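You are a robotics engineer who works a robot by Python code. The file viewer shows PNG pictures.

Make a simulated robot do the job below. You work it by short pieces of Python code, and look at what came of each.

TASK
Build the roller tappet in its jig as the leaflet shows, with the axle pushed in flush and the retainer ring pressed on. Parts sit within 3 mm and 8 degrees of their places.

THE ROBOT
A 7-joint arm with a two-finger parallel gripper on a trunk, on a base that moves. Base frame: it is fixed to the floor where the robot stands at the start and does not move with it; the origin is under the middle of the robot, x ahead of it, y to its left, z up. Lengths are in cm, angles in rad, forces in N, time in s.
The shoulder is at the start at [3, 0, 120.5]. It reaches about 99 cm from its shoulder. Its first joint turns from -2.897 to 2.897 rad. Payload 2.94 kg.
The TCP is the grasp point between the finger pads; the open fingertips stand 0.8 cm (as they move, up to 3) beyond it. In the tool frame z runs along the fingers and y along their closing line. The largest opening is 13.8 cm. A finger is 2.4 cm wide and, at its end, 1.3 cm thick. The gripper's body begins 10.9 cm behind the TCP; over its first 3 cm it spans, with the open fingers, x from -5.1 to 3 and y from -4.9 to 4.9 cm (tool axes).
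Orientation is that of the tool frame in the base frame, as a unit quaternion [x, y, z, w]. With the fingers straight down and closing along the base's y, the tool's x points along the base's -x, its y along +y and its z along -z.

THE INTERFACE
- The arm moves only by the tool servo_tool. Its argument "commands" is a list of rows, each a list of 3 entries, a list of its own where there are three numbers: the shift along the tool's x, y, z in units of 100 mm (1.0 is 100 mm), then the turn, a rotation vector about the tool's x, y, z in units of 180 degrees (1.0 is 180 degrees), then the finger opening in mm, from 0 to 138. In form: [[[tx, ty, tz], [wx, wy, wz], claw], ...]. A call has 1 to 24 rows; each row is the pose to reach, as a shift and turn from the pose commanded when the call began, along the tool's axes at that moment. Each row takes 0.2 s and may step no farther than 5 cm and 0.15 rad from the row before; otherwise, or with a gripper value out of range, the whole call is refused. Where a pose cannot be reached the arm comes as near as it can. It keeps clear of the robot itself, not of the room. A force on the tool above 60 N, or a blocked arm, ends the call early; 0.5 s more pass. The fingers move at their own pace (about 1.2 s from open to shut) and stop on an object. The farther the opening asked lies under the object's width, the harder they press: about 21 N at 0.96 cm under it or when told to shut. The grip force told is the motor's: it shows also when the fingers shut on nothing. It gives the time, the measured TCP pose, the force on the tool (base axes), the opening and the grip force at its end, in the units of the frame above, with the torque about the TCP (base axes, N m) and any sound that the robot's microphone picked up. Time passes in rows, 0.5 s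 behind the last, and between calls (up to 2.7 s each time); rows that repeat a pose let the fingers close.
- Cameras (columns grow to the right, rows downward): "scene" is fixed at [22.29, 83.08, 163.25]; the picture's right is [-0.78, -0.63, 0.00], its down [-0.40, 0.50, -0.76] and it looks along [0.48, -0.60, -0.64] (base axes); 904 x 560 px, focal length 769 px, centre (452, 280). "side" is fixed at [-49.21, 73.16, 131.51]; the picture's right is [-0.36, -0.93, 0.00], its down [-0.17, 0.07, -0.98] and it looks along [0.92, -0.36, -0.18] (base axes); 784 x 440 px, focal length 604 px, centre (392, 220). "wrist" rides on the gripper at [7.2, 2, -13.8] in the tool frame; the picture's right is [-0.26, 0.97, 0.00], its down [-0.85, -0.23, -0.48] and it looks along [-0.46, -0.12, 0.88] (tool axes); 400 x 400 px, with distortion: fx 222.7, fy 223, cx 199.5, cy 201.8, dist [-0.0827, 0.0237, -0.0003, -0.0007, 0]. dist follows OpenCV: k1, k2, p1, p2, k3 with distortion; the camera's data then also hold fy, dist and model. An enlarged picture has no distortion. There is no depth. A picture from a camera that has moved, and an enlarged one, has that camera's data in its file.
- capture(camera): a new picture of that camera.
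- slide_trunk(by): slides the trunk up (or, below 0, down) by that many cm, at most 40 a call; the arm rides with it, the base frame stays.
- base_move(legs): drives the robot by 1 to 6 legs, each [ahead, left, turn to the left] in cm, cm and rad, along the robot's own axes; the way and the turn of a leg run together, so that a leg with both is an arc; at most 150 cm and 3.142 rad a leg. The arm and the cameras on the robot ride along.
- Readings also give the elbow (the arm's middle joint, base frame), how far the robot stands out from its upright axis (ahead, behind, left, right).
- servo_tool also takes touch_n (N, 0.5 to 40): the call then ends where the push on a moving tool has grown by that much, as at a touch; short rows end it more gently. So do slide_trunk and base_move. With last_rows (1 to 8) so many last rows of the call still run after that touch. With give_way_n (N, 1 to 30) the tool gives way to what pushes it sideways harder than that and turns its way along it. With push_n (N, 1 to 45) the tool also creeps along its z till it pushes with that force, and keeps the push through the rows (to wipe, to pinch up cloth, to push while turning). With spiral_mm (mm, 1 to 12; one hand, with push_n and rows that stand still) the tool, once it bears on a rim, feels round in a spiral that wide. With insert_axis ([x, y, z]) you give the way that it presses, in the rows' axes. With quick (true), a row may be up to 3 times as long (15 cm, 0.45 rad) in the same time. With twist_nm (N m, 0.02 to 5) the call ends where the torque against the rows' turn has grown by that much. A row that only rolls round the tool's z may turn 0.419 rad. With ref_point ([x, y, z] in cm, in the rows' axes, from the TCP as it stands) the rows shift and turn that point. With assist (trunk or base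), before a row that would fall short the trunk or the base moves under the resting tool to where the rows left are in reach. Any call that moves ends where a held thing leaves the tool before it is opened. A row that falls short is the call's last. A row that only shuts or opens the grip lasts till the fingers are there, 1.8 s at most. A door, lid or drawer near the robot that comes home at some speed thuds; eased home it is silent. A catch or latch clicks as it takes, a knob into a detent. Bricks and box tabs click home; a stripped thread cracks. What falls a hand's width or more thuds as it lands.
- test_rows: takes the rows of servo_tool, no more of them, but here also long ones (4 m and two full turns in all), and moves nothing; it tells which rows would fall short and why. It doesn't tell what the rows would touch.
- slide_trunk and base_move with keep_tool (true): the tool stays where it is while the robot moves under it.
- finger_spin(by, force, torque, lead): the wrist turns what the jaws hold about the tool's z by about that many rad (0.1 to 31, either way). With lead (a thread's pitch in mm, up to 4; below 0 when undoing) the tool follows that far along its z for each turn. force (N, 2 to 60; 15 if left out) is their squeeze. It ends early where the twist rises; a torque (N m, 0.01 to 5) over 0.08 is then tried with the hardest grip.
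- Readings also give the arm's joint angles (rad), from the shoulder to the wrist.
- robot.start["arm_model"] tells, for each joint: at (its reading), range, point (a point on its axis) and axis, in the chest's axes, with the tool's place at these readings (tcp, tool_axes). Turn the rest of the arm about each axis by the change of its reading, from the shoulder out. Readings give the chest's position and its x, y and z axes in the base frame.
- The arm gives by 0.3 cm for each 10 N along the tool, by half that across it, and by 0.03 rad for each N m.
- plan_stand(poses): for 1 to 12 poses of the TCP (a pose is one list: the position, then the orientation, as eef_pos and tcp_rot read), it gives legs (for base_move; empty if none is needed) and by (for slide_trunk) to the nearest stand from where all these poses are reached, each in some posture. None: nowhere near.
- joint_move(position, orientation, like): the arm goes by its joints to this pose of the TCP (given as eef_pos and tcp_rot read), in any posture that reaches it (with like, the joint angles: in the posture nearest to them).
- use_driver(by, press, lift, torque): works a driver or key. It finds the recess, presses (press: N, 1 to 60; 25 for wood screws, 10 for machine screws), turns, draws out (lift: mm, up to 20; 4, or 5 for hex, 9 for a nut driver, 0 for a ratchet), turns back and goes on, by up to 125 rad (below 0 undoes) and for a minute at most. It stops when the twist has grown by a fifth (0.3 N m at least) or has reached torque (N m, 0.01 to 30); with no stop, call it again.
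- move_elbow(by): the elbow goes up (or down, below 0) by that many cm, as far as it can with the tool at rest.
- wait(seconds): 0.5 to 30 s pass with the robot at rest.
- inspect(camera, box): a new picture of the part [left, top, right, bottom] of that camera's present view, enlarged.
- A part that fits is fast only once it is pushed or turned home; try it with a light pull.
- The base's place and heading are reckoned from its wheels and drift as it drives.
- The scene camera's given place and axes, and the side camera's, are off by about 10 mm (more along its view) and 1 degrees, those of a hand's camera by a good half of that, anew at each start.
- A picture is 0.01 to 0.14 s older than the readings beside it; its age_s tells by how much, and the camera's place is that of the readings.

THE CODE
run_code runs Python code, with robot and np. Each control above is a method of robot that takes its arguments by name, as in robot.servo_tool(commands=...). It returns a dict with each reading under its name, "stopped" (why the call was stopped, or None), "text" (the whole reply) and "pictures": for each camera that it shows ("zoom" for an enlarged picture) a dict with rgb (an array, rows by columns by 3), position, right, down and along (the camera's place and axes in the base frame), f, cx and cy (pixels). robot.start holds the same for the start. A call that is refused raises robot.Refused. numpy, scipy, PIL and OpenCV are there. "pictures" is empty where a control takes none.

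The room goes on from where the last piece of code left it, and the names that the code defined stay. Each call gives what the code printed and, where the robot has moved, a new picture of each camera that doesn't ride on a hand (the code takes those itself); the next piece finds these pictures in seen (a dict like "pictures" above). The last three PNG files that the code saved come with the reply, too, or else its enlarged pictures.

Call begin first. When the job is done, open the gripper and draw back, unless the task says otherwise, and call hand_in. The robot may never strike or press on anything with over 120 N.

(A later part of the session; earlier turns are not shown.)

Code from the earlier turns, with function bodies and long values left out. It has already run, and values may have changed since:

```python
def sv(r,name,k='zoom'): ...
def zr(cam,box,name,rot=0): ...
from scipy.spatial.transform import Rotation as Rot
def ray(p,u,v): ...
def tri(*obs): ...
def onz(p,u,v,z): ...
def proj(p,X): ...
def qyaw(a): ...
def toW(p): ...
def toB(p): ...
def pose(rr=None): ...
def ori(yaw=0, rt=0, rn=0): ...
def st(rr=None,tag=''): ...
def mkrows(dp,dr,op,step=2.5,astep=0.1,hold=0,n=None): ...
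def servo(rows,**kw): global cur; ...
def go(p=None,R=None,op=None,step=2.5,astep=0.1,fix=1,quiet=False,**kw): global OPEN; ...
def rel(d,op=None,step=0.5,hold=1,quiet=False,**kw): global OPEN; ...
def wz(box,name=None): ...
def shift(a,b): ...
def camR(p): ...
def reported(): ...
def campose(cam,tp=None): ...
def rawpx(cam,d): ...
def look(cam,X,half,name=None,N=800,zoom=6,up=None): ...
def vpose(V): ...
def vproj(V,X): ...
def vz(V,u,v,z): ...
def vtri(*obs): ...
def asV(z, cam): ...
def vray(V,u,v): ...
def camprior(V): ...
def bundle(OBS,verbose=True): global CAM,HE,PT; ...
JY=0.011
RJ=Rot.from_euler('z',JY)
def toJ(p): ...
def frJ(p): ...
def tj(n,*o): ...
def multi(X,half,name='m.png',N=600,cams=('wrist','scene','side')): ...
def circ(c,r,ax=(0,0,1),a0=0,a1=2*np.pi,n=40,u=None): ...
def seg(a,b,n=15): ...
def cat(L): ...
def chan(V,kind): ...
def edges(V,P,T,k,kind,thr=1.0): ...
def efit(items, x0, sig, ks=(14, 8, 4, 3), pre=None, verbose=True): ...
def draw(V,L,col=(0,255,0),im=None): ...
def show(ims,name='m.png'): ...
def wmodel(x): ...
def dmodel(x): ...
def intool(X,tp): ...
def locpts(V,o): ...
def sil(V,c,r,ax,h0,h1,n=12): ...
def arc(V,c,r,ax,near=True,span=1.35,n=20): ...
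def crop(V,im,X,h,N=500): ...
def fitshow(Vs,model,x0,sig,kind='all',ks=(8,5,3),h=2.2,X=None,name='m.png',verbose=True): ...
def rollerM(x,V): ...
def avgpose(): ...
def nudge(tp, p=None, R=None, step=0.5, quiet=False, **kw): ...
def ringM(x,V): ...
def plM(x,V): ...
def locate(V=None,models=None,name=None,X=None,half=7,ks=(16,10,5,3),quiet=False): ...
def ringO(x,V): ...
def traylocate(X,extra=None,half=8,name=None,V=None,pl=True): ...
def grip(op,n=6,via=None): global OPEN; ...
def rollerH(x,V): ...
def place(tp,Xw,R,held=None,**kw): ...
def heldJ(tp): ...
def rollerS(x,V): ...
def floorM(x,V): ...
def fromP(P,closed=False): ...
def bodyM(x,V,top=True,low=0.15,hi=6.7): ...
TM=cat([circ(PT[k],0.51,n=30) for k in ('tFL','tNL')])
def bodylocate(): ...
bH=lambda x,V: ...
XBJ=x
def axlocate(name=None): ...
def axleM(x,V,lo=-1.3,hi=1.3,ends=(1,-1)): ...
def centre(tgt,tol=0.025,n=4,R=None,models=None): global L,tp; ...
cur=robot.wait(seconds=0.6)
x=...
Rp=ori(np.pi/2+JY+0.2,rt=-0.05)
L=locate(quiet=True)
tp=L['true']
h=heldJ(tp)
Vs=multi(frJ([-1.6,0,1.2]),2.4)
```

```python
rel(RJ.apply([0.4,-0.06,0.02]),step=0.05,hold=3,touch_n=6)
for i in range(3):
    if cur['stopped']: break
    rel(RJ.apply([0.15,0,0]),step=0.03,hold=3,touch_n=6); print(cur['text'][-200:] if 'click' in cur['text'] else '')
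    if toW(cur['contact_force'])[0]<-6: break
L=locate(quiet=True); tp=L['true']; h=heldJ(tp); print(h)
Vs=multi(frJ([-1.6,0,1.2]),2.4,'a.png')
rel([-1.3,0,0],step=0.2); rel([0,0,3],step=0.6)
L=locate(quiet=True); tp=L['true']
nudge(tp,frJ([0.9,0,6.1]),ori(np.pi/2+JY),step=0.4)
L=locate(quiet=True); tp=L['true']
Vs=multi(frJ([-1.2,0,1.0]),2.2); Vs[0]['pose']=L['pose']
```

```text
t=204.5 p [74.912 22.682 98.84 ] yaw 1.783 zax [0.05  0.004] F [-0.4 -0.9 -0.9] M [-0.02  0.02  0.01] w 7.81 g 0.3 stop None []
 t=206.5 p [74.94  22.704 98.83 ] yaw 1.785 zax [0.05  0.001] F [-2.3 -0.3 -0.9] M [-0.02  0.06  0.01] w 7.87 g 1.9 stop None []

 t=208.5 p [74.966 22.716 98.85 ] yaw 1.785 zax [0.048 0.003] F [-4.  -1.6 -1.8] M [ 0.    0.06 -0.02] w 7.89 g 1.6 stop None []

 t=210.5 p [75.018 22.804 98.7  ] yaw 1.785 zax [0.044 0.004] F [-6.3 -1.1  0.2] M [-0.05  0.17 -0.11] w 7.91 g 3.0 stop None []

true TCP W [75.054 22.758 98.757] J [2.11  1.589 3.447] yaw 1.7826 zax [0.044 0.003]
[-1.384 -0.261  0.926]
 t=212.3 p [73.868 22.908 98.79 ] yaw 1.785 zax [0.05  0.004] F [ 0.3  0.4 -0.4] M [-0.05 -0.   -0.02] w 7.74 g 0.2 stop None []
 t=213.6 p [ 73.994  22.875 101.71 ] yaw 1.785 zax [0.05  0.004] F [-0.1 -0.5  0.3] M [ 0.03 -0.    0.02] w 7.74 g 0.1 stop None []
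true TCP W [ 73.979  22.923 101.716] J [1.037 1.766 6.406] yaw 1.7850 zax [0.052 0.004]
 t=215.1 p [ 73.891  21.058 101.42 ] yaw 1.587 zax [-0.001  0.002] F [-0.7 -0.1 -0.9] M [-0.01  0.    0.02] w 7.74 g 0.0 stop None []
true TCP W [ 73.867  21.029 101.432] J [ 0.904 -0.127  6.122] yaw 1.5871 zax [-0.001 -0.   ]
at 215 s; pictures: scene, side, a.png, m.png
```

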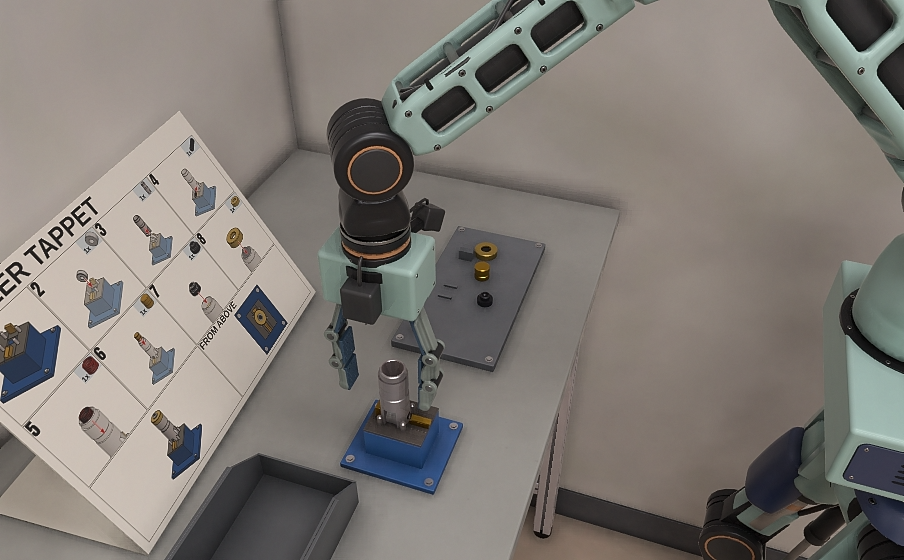

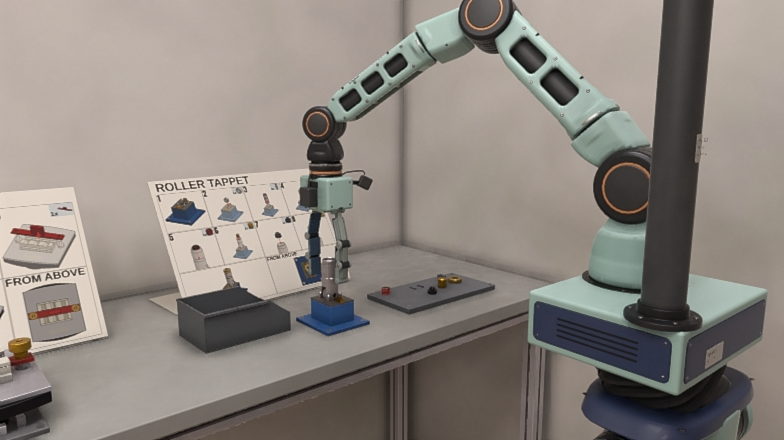

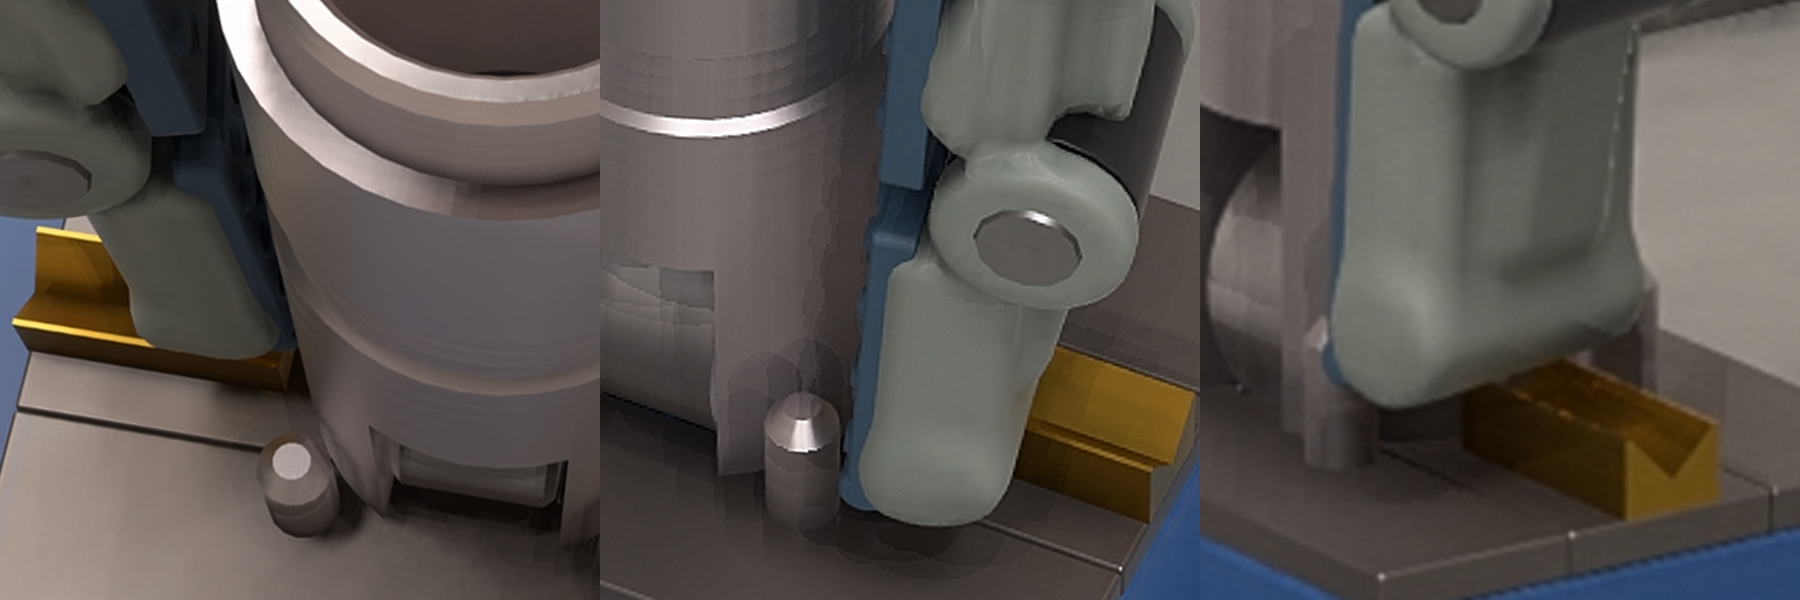

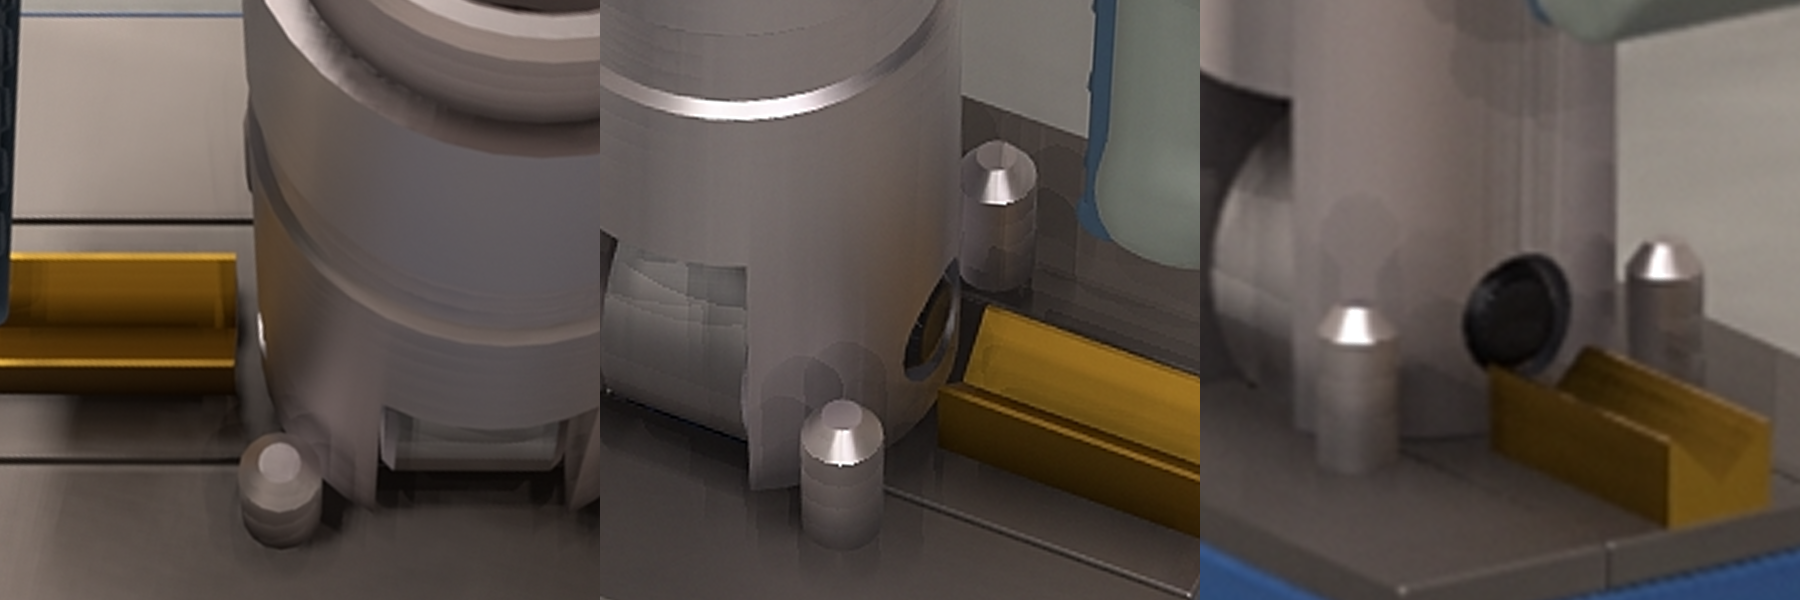

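```python
rel([-0.8,0,7],step=1.0)
L=locate(quiet=True); tp=L['true']
BT=frJ([0.04,0.02,7.75])
Vs=multi(BT,2.2,None); Vs[0]['pose']=L['pose']; VM=Vs
def mouthM(x,V):
    c=x[:3];Z=np.array([0,0,1.]);rn,rb,ch=x[3:6]
    L=[arc(V,c-Z*.12,rn,Z,False,1.5,20)] if V['cam']!='side' else []
    if V['cam']!='wrist': L.append(sil(V,c,rn,Z,-.65,-.2,6))
    if V['cam']!='side': L.append(arc(V,c-Z*ch,rb,Z,False,1.3,20))
    else: L.append(arc(V,c,rn-.12,Z,False,.8,12))
    return cat(L)
xm,_=fitshow(Vs,mouthM,[*BT,1.40,1.1,.1],[.1,.1,.1,.05,.1,.05],ks=(12,6,3),h=2.2,X=BT,name='a.png'); print(toJ(xm[:3]))
go([77.3,3.6,108.5],ori(np.pi/2),op=45,fix=0)
go([77.3,3.6,98.5],ori(np.pi/2),step=1.5,fix=0)
SC=np.array([77.29,3.59,92.4])
TM3=circ(PT['tFL'],0.51,n=30)
def splocate(name=None):
    V=look('wrist',[73.2,4.5,91.7],7.5,N=800,up=[0,1,0],zoom=4); return locate(V,[(TM,'all')],name)
L=splocate('b.png'); tp=L['true']
Vs=multi(SC,1.8); Vs[0]['pose']=L['pose']
```

```text
t=217.0 p [ 73.014  21.246 108.38 ] yaw 1.580 zax [0.003 0.002] F [-1.1  0.9 -0.2] M [ 0.02 -0.03 -0.01] w 7.74 g 0.2 stop None []
true TCP W [ 73.046  21.066 108.428] J [ 0.084 -0.081 13.118] yaw 1.5794 zax [ 0.002 -0.001]
fit [ 73.016  21.162 103.015   1.401   1.118  -0.04 ] used [(39, 40), (39, 52), (22, 24)] med res 0.77
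[0.055 0.015 7.705]
 t=219.2 p [ 77.359   3.554 108.54 ] yaw 1.571 zax [ 0.002 -0.006] F [-0.2 -0.2 -0.2] M [-0.04 -0.05  0.02] w 4.49 g 0.1 stop None []
 t=221.1 p [77.357  3.64  98.71 ] yaw 1.570 zax [-0.003  0.   ] F [ 0.4  0.5 -0.1] M [ 0.   -0.02  0.  ] w 4.49 g 0.0 stop None []
fit [-0.068  0.021  0.057  0.     0.     0.001] used [(60, 60)] med res 0.48
true TCP W [77.323  3.659 98.726] J [  4.169 -17.534   3.416] yaw 1.5712 zax [-0.003 -0.   ]
at 221 s; pictures: scene, side, a.png, b.png, m.png
```

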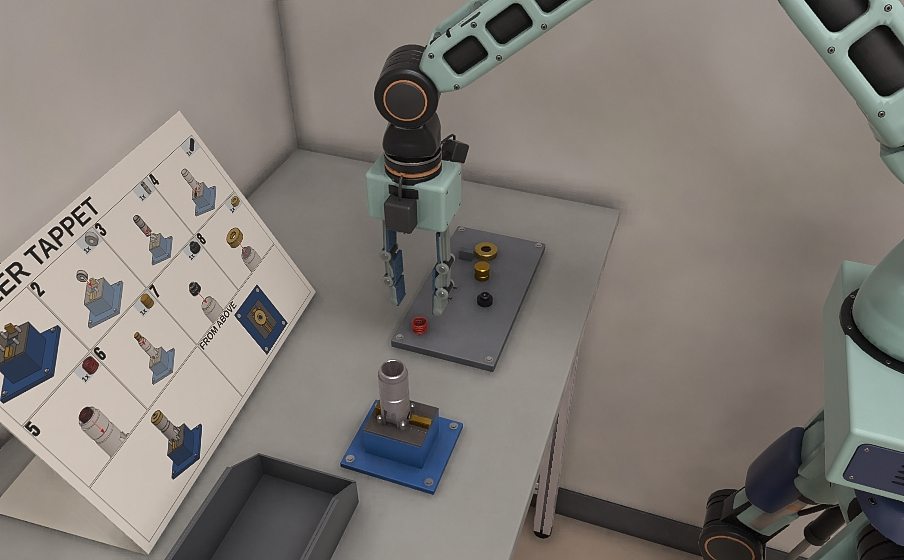

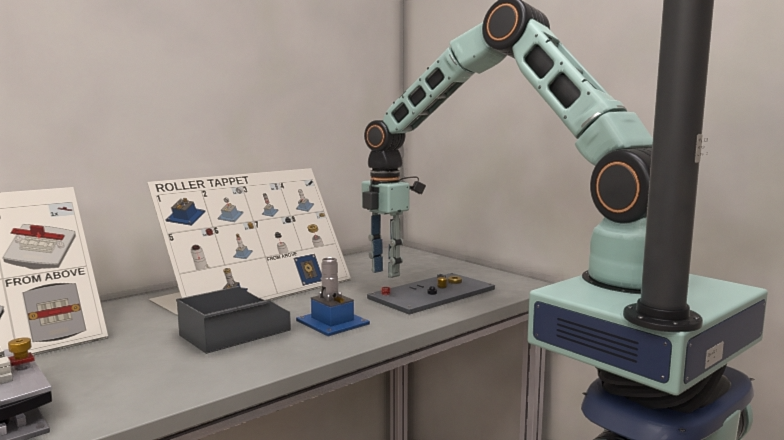

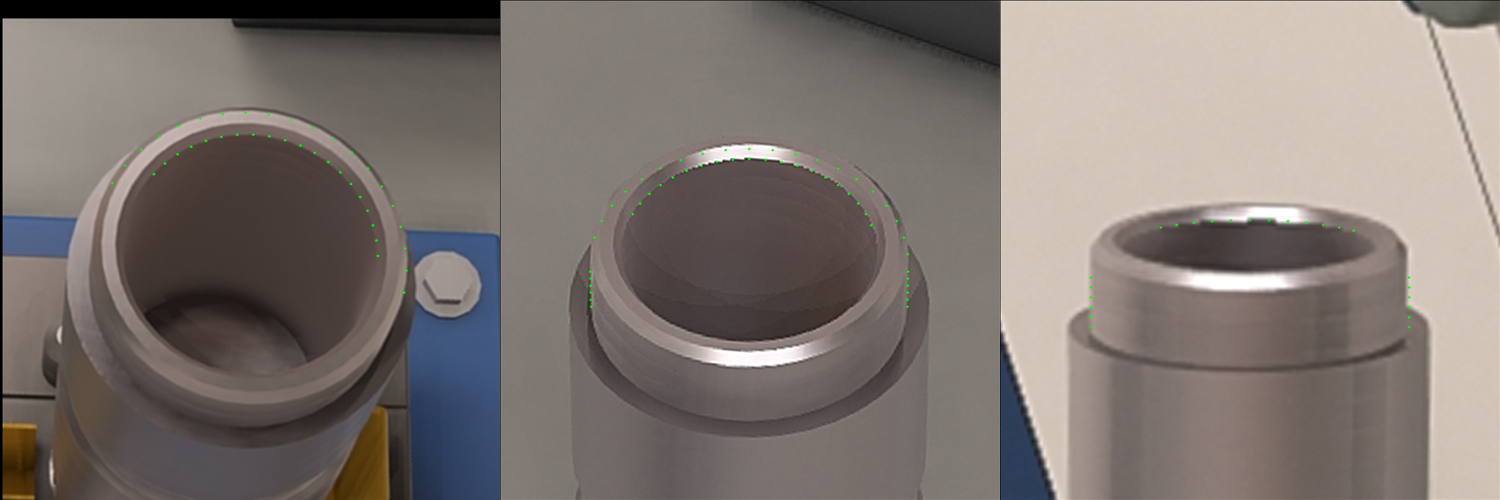

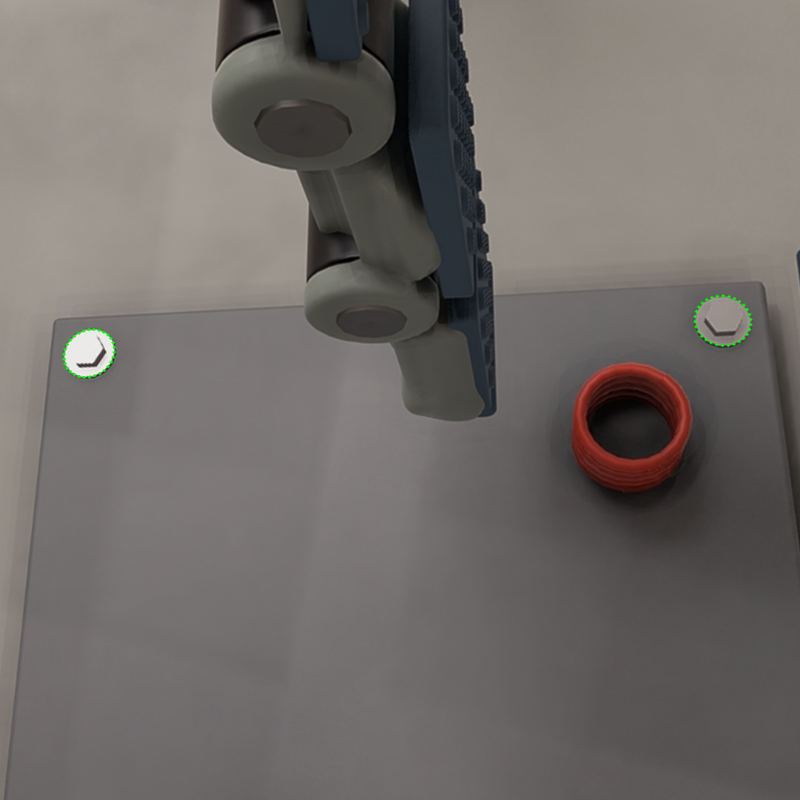

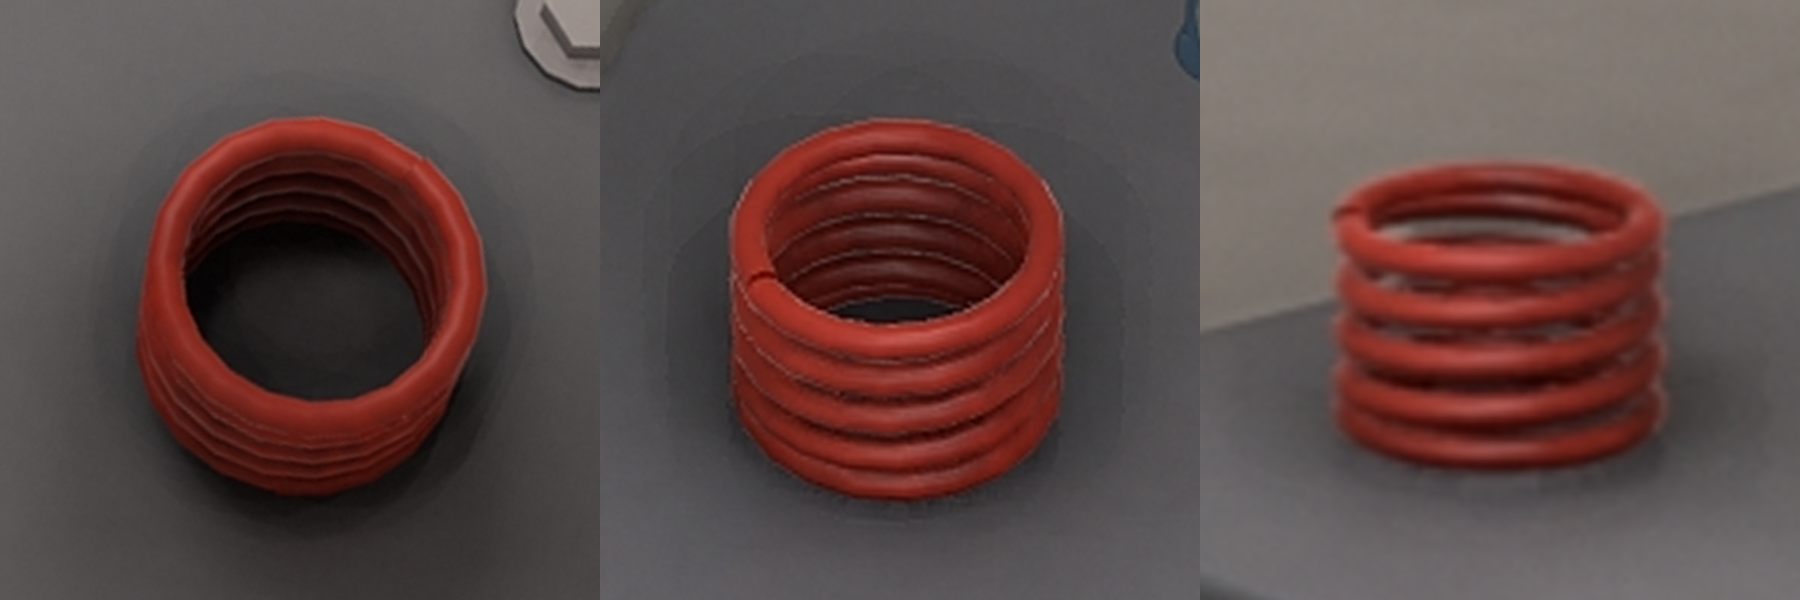

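```python
MOUTH=np.array([0.055,0.015,7.85])
def sprM(x,V,top=True):
    c=x[:3];R=Rot.from_rotvec([x[3],x[4],0]);Z=R.apply([0,0,1.]);r,h=(x[5:7] if len(x)>5 else SD)
    d=vpose(V)[0]-c;d/=np.linalg.norm(d);se=d@Z;ce=np.sqrt(1-se*se);w=.115
    L=[arc(V,c+Z*(w-w*ce),r-w+w*se,Z,True,0.9,14)]
    if top: L.append(arc(V,c+Z*(h-w+w*ce),r-w+w*se,Z,False,0.9,14))
    L.append(sil(V,c,r-.01,Z,.15,h-.15 if top else .65,8))
    return cat(L)
xs,_=fitshow(Vs,sprM,[77.29,3.59,91.6,0,0,1.0,1.45],[.1,.1,.1,.002,.002,.05,.1],'red',ks=(14,7,4),h=1.8,X=SC,name='a.png'); SD=xs[5:]
G=np.array([xs[0],xs[1],xs[2]+SD[1]-0.72+2.5]); Rs=ori(np.pi/2+JY)
OPEN=32
nudge(tp,G+[0,0,1.2],Rs,step=0.7); L=splocate(); tp=L['true']
nudge(tp,G,Rs,step=0.2,touch_n=3); L=splocate(); tp=L['true']; print('err',tp[0]-G)
Vs=multi(SC+[0,0,.4],2.6)
```

```text
fit [77.307  3.585 91.609  0.     0.     0.993  1.366] used [(43, 44), (44, 44), (44, 44)] med res 0.92
 t=222.2 p [77.126  3.371 95.82 ] yaw 1.577 zax [-0.003  0.   ] F [-0.2 -0.3  0.9] M [ 0.02 -0.02  0.02] w 3.15 g 0.1 stop None []
fit [-0.023  0.092  0.095  0.001 -0.     0.001] used [(58, 60)] med res 0.45
true TCP W [77.119  3.484 95.966] J [  3.963 -17.707   0.656] yaw 1.5796 zax [-0.002  0.   ]
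 t=224.0 p [77.462  3.455 94.58 ] yaw 1.577 zax [-0.003  0.   ] F [ 0.  -0.5 -0.5] M [-0.02 -0.    0.  ] w 3.15 g 0.1 stop None []
fit [ 0.011  0.097  0.105  0.001 -0.001  0.001] used [(57, 60)] med res 0.36
true TCP W [77.546  3.524 94.737] J [  4.391 -17.672  -0.573] yaw 1.5790 zax [-0.002 -0.   ]
err [ 0.239 -0.061 -0.018]
at 224 s; pictures: scene, side, a.png, m.png
```

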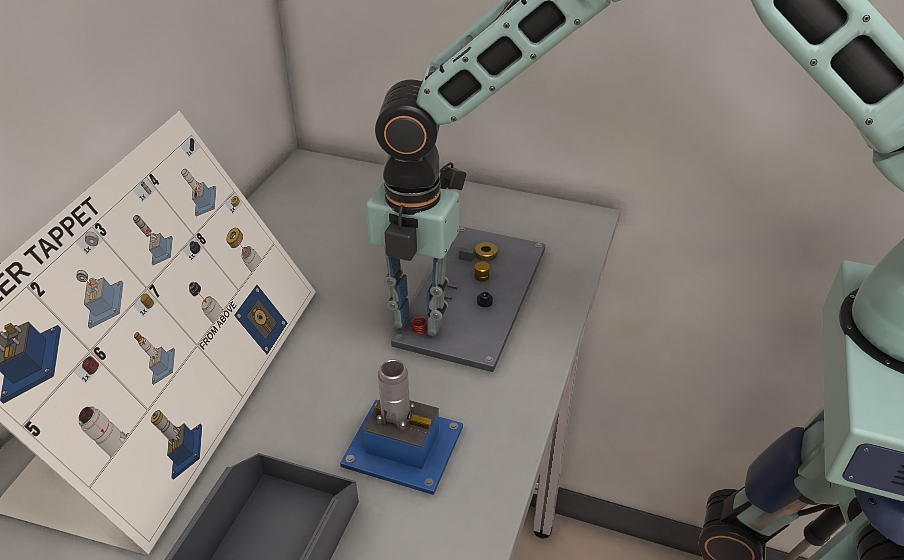

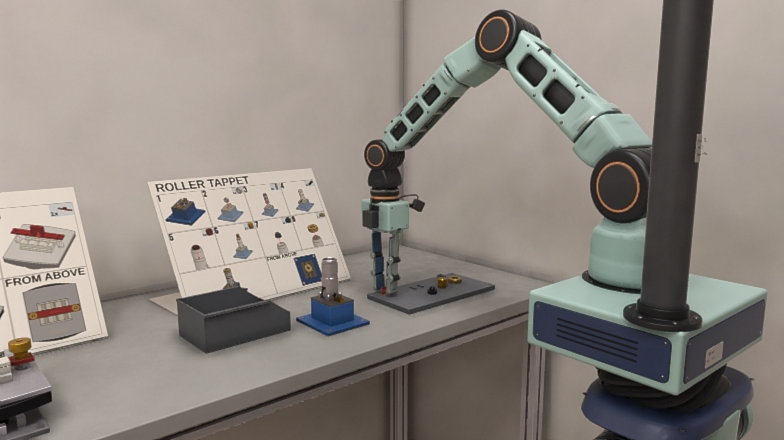

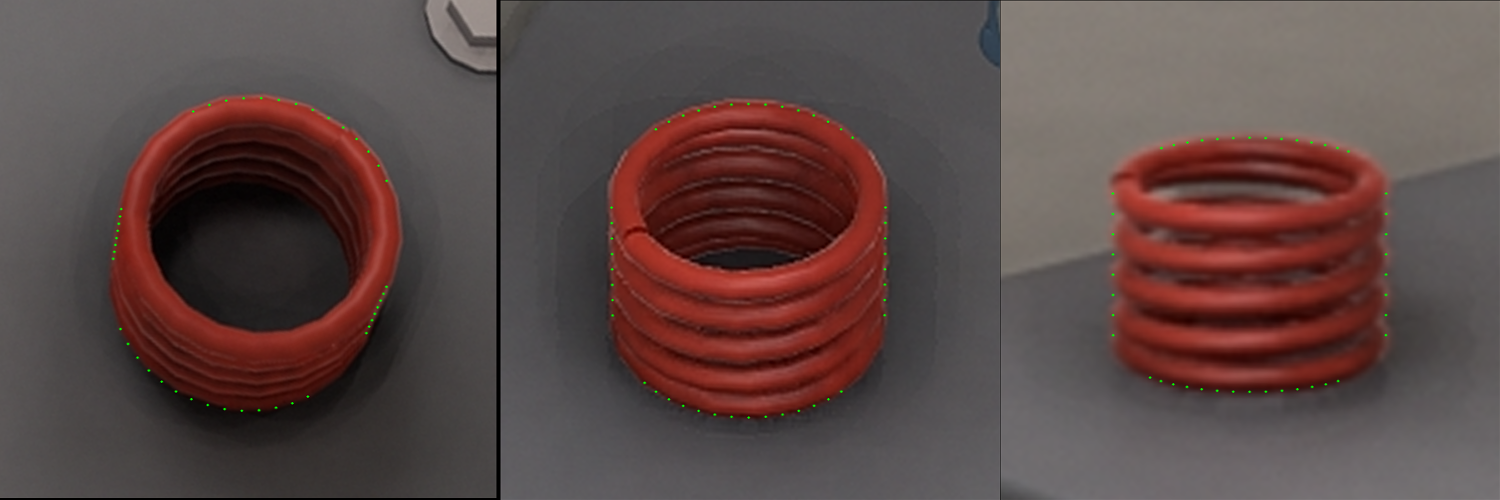

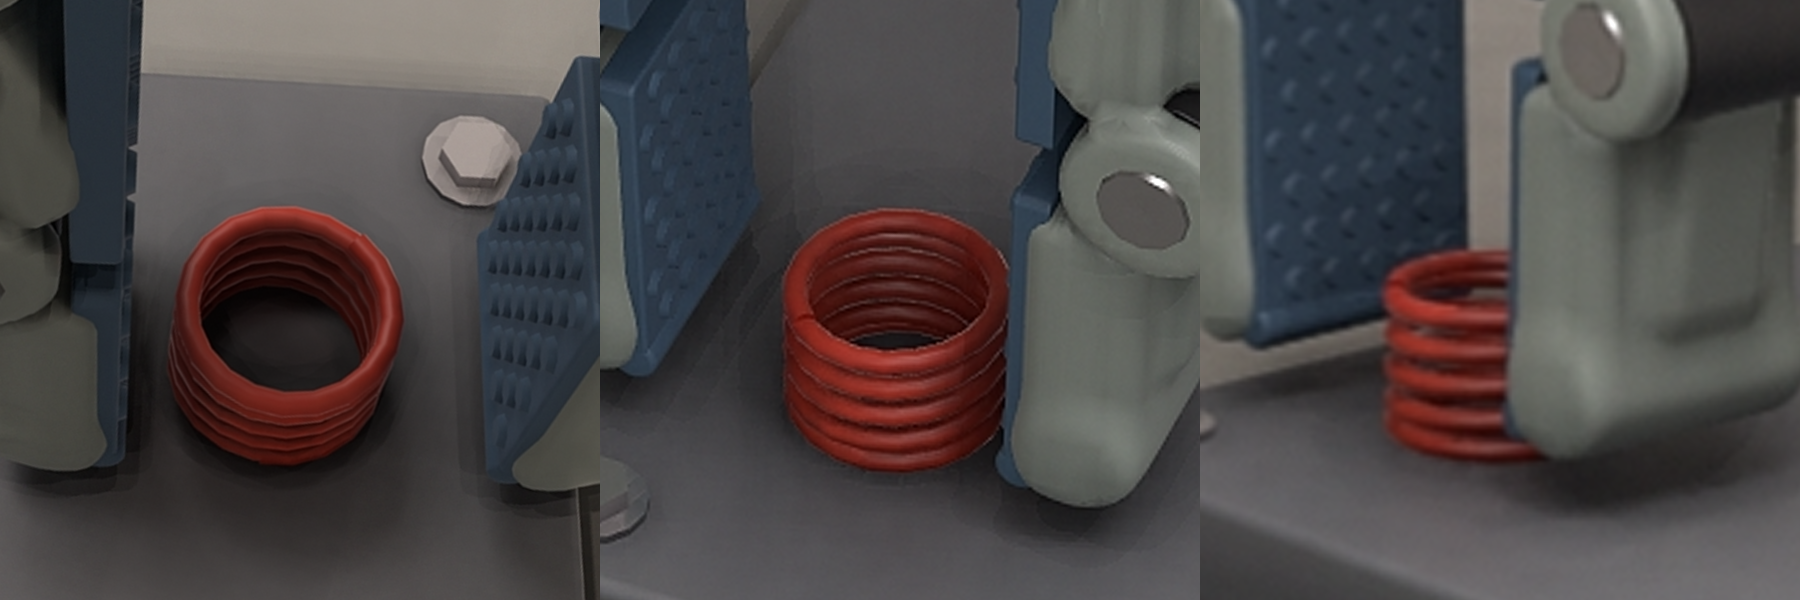

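```python
for i in range(3):
    e=G+[0,0,0.05]-tp[0]
    if np.abs(e).max()<0.05: break
    rel(e*0.8,step=0.1,quiet=True); L=splocate(); tp=L['true']
grip(23,3); grip(15,5)
HELD=intool(xs[:3],tp); HELD[1]=0; print(HELD)
rel([0,0,1.5],step=0.3)
Vs=multi(SC+[0,0,1.8],2.6)
```

```text
fit [-0.086  0.095  0.026  0.    -0.     0.001] used [(58, 60)] med res 0.48
true TCP W [77.332  3.602 94.861] J [  4.177 -17.591  -0.449] yaw 1.5793 zax [-0.002 -0.   ]
fit [-0.02   0.032  0.07   0.    -0.001  0.002] used [(58, 60)] med res 0.45
true TCP W [77.276  3.599 94.773] J [  4.121 -17.593  -0.537] yaw 1.5798 zax [-0.002 -0.   ]
grip t=227.3 p [77.223  3.591 94.69 ] yaw 1.591 zax [-0.003  0.   ] F [-1.   0.   0.5] M [0.   0.   0.01] w 2.23 g 0.2 stop None []
grip t=229.2 p [77.223  3.591 94.7  ] yaw 1.588 zax [-0.003  0.   ] F [-0.2  0.5  0.7] M [ 0.01 -0.01  0.01] w 2.0 g 10.4 stop None []
[0.013 0.    3.164]
 t=230.8 p [77.215  3.414 96.26 ] yaw 1.588 zax [-0.003  0.   ] F [0.9 0.  0.4] M [ 0.02 -0.02 -0.05] w 2.0 g 10.9 stop None []
at 231 s; pictures: scene, side, m.png
```

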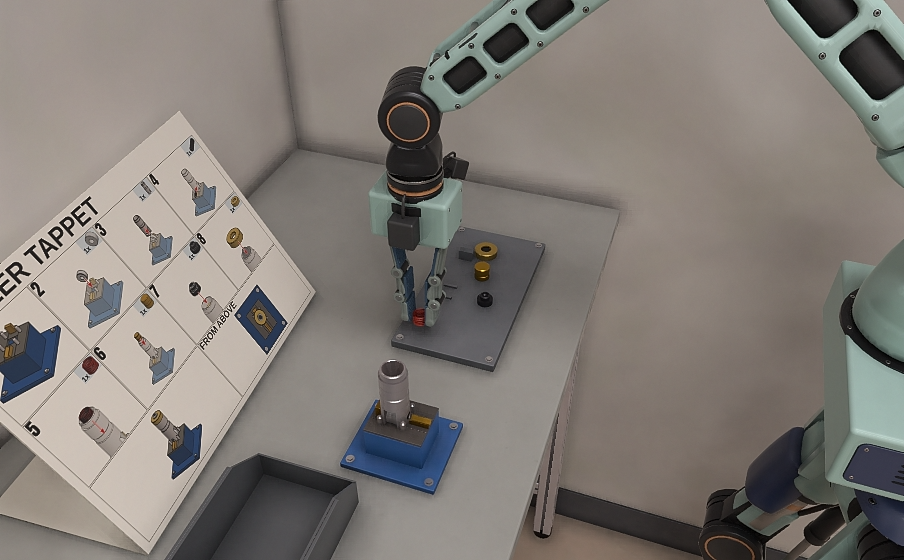

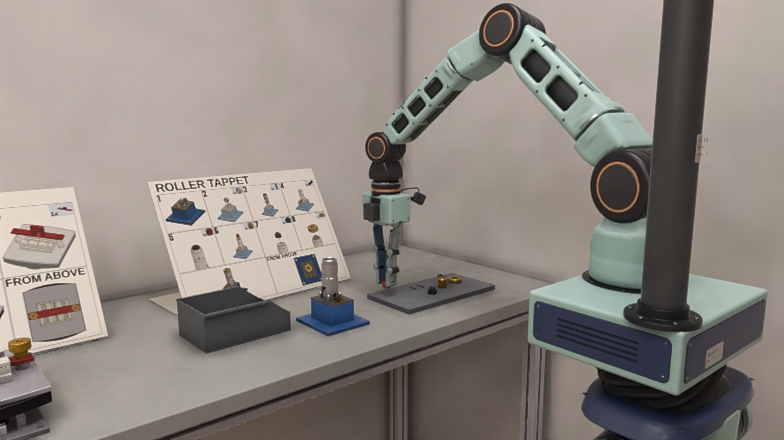

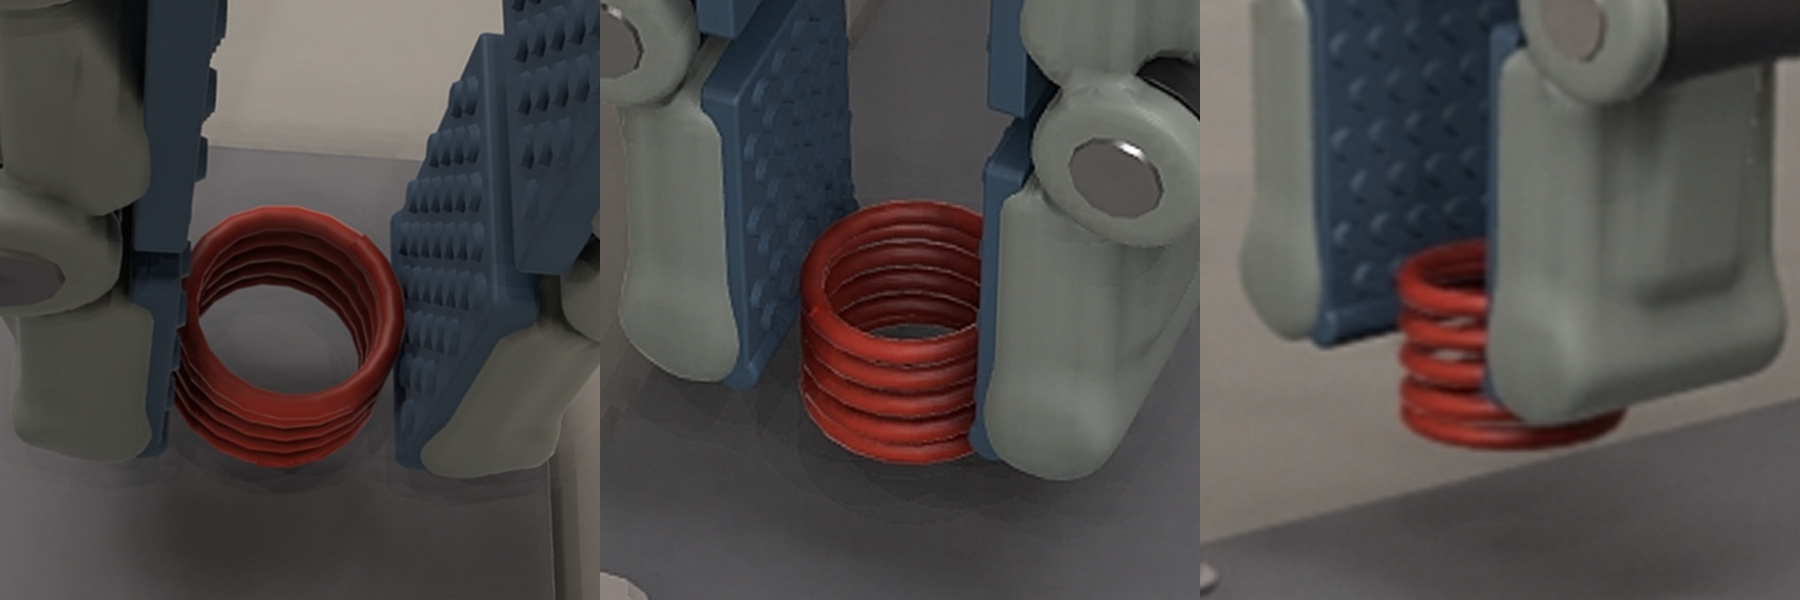

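```python
go([77.3,3.6,109],step=2,fix=0)
go(frJ([0.05,0,13.7]),Rs,step=2,fix=0)
L=locate(quiet=True); tp=L['true']
place(tp,frJ(MOUTH+[0,0,0.6]),Rs,step=0.4)
L=locate(quiet=True); tp=L['true']; c0=tp[0]+tp[1].apply(HELD); print(toJ(c0))
Vs=multi(c0,2.4,None); Vs[0]['pose']=L['pose']
def sprH(x,V):
    P,T=sprM(x,V); return P[:28],T[:28]
x,_=fitshow(Vs,lambda x,V: sprH(x,V) if V['cam']!='side' else tuple(a[:14] for a in sprH(x,V)),[*c0,0,0],[.1,.1,.1,.01,.01],'red',ks=(12,7,4),h=2.4,X=c0); print('spring J',toJ(x[:3]),intool(x[:3],tp))
```

```text
t=232.6 p [ 77.422   3.765 108.84 ] yaw 1.588 zax [-0.003  0.   ] F [ 0.1 -0.4  0.1] M [-0.01  0.01 -0.01] w 2.0 g 10.2 stop None []
 t=235.0 p [ 72.978  21.142 108.94 ] yaw 1.581 zax [0.006 0.002] F [-0.1 -0.6 -0.2] M [-0.01  0.03 -0.02] w 2.0 g 9.8 stop None []
true TCP W [ 72.954  21.173 108.936] J [-0.007  0.027 13.626] yaw 1.5813 zax [0.006 0.001]
 t=236.5 p [ 72.995  21.253 107.04 ] yaw 1.584 zax [-0.007 -0.   ] F [ 0.  -0.5 -0.6] M [-0.    0.02 -0.02] w 2.0 g 10.5 stop None []
true TCP W [ 73.1    21.157 107.084] J [ 0.138  0.009 11.774] yaw 1.5819 zax [-0.006 -0.003]
[ 0.12  -0.012  8.61 ]
fit [ 73.039  21.157 103.97    0.005   0.007] used [(26, 28), (22, 28), (14, 14)] med res 0.72
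spring J [0.078 0.01  8.66 ] [-0.009  0.043  3.114]
at 236 s; pictures: scene, side, m.png
```

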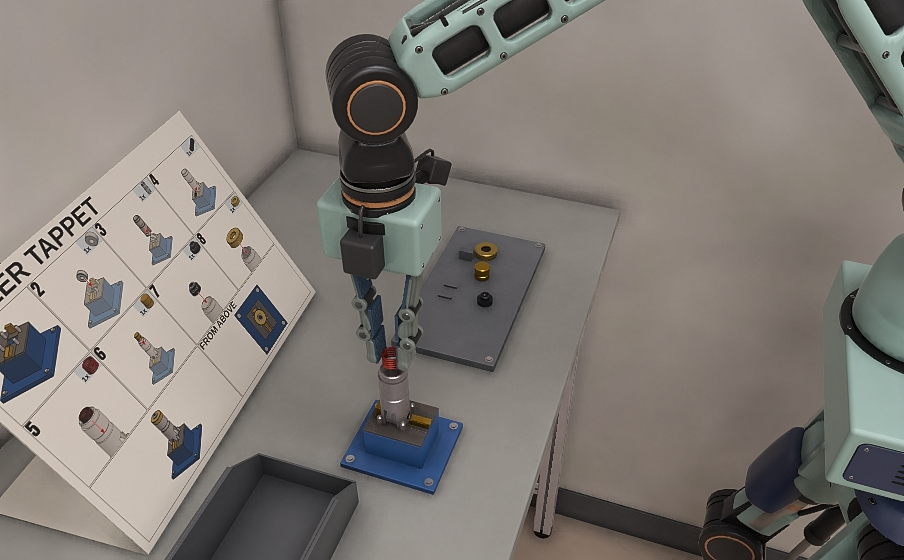

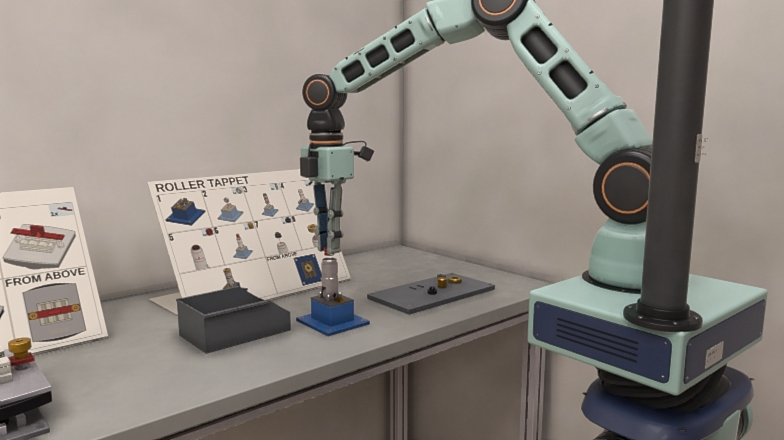

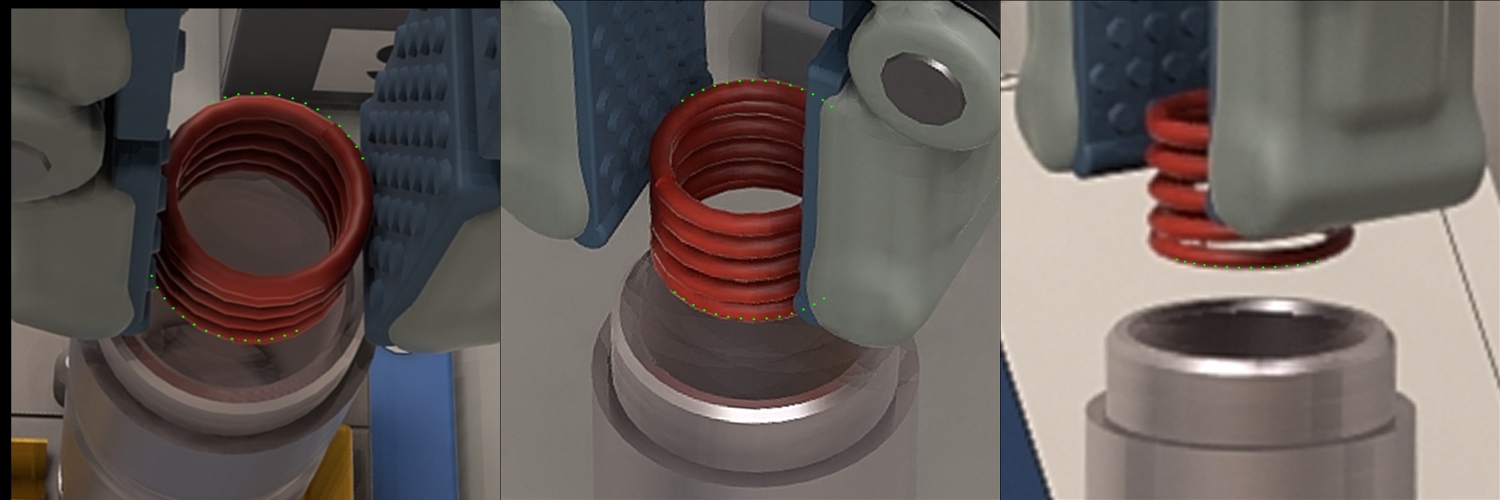

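```python
HELD=np.array([0,0.025,3.13])
rel([-0.03,0,-0.65],step=0.1,touch_n=3)
h=centre(MOUTH[:2],tol=0.035)
rel([0,0,-(h[2]-7.36)],step=0.05,touch_n=2.5)
h=centre(MOUTH[:2],tol=0.05,n=3)
Vs=multi(frJ(MOUTH),2.4)
```

```text
t=238.3 p [ 72.876  21.125 106.52 ] yaw 1.584 zax [-0.004 -0.001] F [-0.3  0.5  0.3] M [ 0.01 -0.03 -0.02] w 2.0 g 10.2 stop None []
true TCP W [ 72.927  21.188 106.536] J [-0.035  0.042 11.226] yaw 1.5817 zax [-0.005 -0.001]
   held [-0.075  0.038  8.096]
true TCP W [ 73.075  21.118 106.397] J [ 0.113 -0.029 11.087] yaw 1.5817 zax [-0.006 -0.002]
   held [ 0.069 -0.034  7.958]
true TCP W [ 73.069  21.126 106.433] J [ 0.108 -0.021 11.123] yaw 1.5819 zax [-0.006 -0.001]
   held [ 0.065 -0.026  7.993]
true TCP W [ 73.134  21.262 106.411] J [ 0.173  0.114 11.101] yaw 1.5819 zax [-0.006 -0.002]
   held [0.129 0.107 7.971]
 t=242.8 p [ 72.917  21.121 105.88 ] yaw 1.584 zax [-0.004 -0.001] F [ 0.   0.3 -0.3] M [-0.01 -0.01  0.01] w 2.0 g 10.7 stop None []
true TCP W [ 72.956  21.1   105.846] J [-0.006 -0.046 10.536] yaw 1.5817 zax [-0.003 -0.003]
   held [-0.042 -0.055  7.406]
true TCP W [ 73.085  21.108 105.834] J [ 0.123 -0.039 10.524] yaw 1.5815 zax [-0.005 -0.001]
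   held [ 0.081 -0.044  7.394]
true TCP W [ 73.078  21.111 105.837] J [ 0.116 -0.037 10.527] yaw 1.5816 zax [-0.005 -0.001]
   held [ 0.075 -0.041  7.397]
at 244 s; pictures: scene, side, m.png
```

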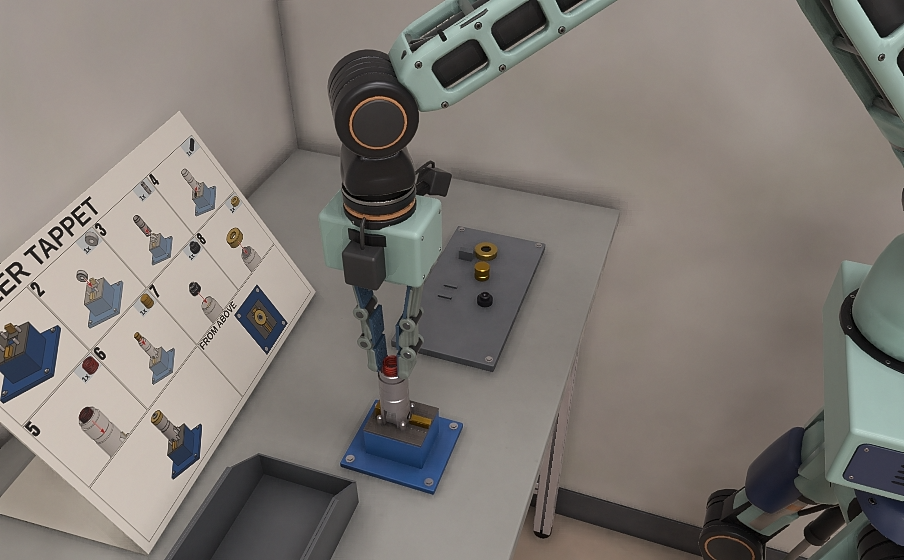

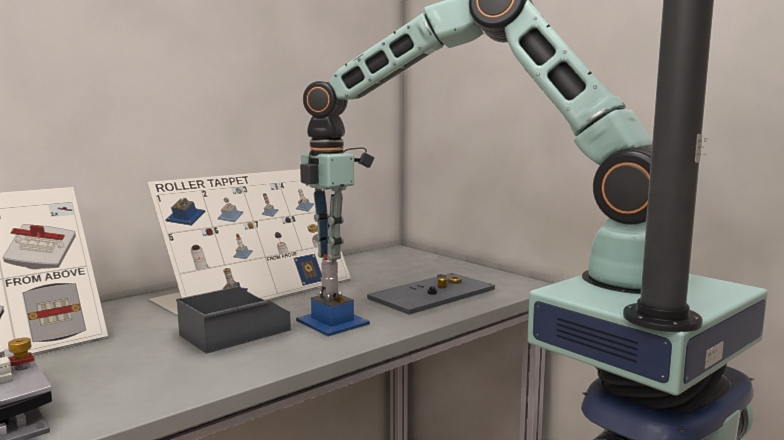

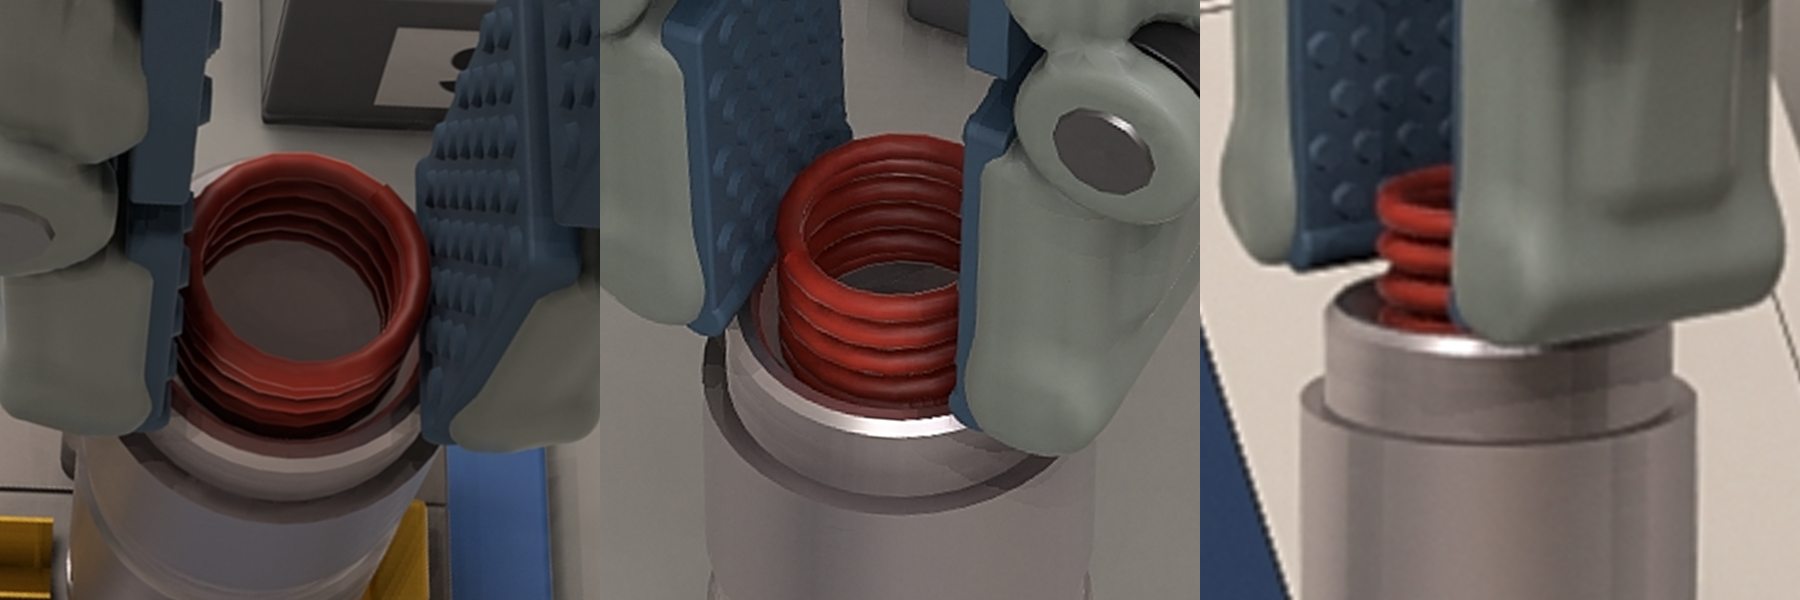

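```python
grip(28,5); print(cur['text'][-300:])
rel([0,0,2.5],step=0.6,op=50)
def peek(name='m.png',z=13.0):
    global L,tp
    go(frJ([2.05,7.0,z]),Rs,fix=0,quiet=True)
    L=locate(quiet=True); tp=L['true']
    Vs=multi(frJ(MOUTH-[0,0,1]),2.4,name); Vs[0]['pose']=L['pose']; return Vs
Vs=peek()
```

```text
grip t=245.8 p [ 73.076  21.151 105.74 ] yaw 1.584 zax [-0.007 -0.   ] F [ 0.8 -0.4 -0.2] M [ 0.01 -0.   -0.03] w 2.85 g 0.1 stop None []
.54]
joints allow a turn about the tool's z of: [4.887, -2.443]
trunk travel left (down, up): [-42.3, 3.0]
robot x, y, heading: [18.01, 6.18, 0.339]
stands out: [59.0, 28.3, 28.3, 28.3]
chest position: [18.33, 6.39, 120.31]
chest axes: [[0.9427, 0.3336, 0.0], [-0.3336, 0.9427, 0.0], [0.0, 0.0, 1.0]]
 t=247.2 p [ 73.026  21.221 108.21 ] yaw 1.584 zax [-0.007 -0.   ] F [ 0.3 -1.   0.8] M [ 0.   -0.02 -0.01] w 5.04 g 0.0 stop None []
true TCP W [ 75.233  28.195 108.332] J [ 2.349  7.024 13.022] yaw 1.5800 zax [ 0.002 -0.001]
at 248 s; pictures: scene, side, m.png
```

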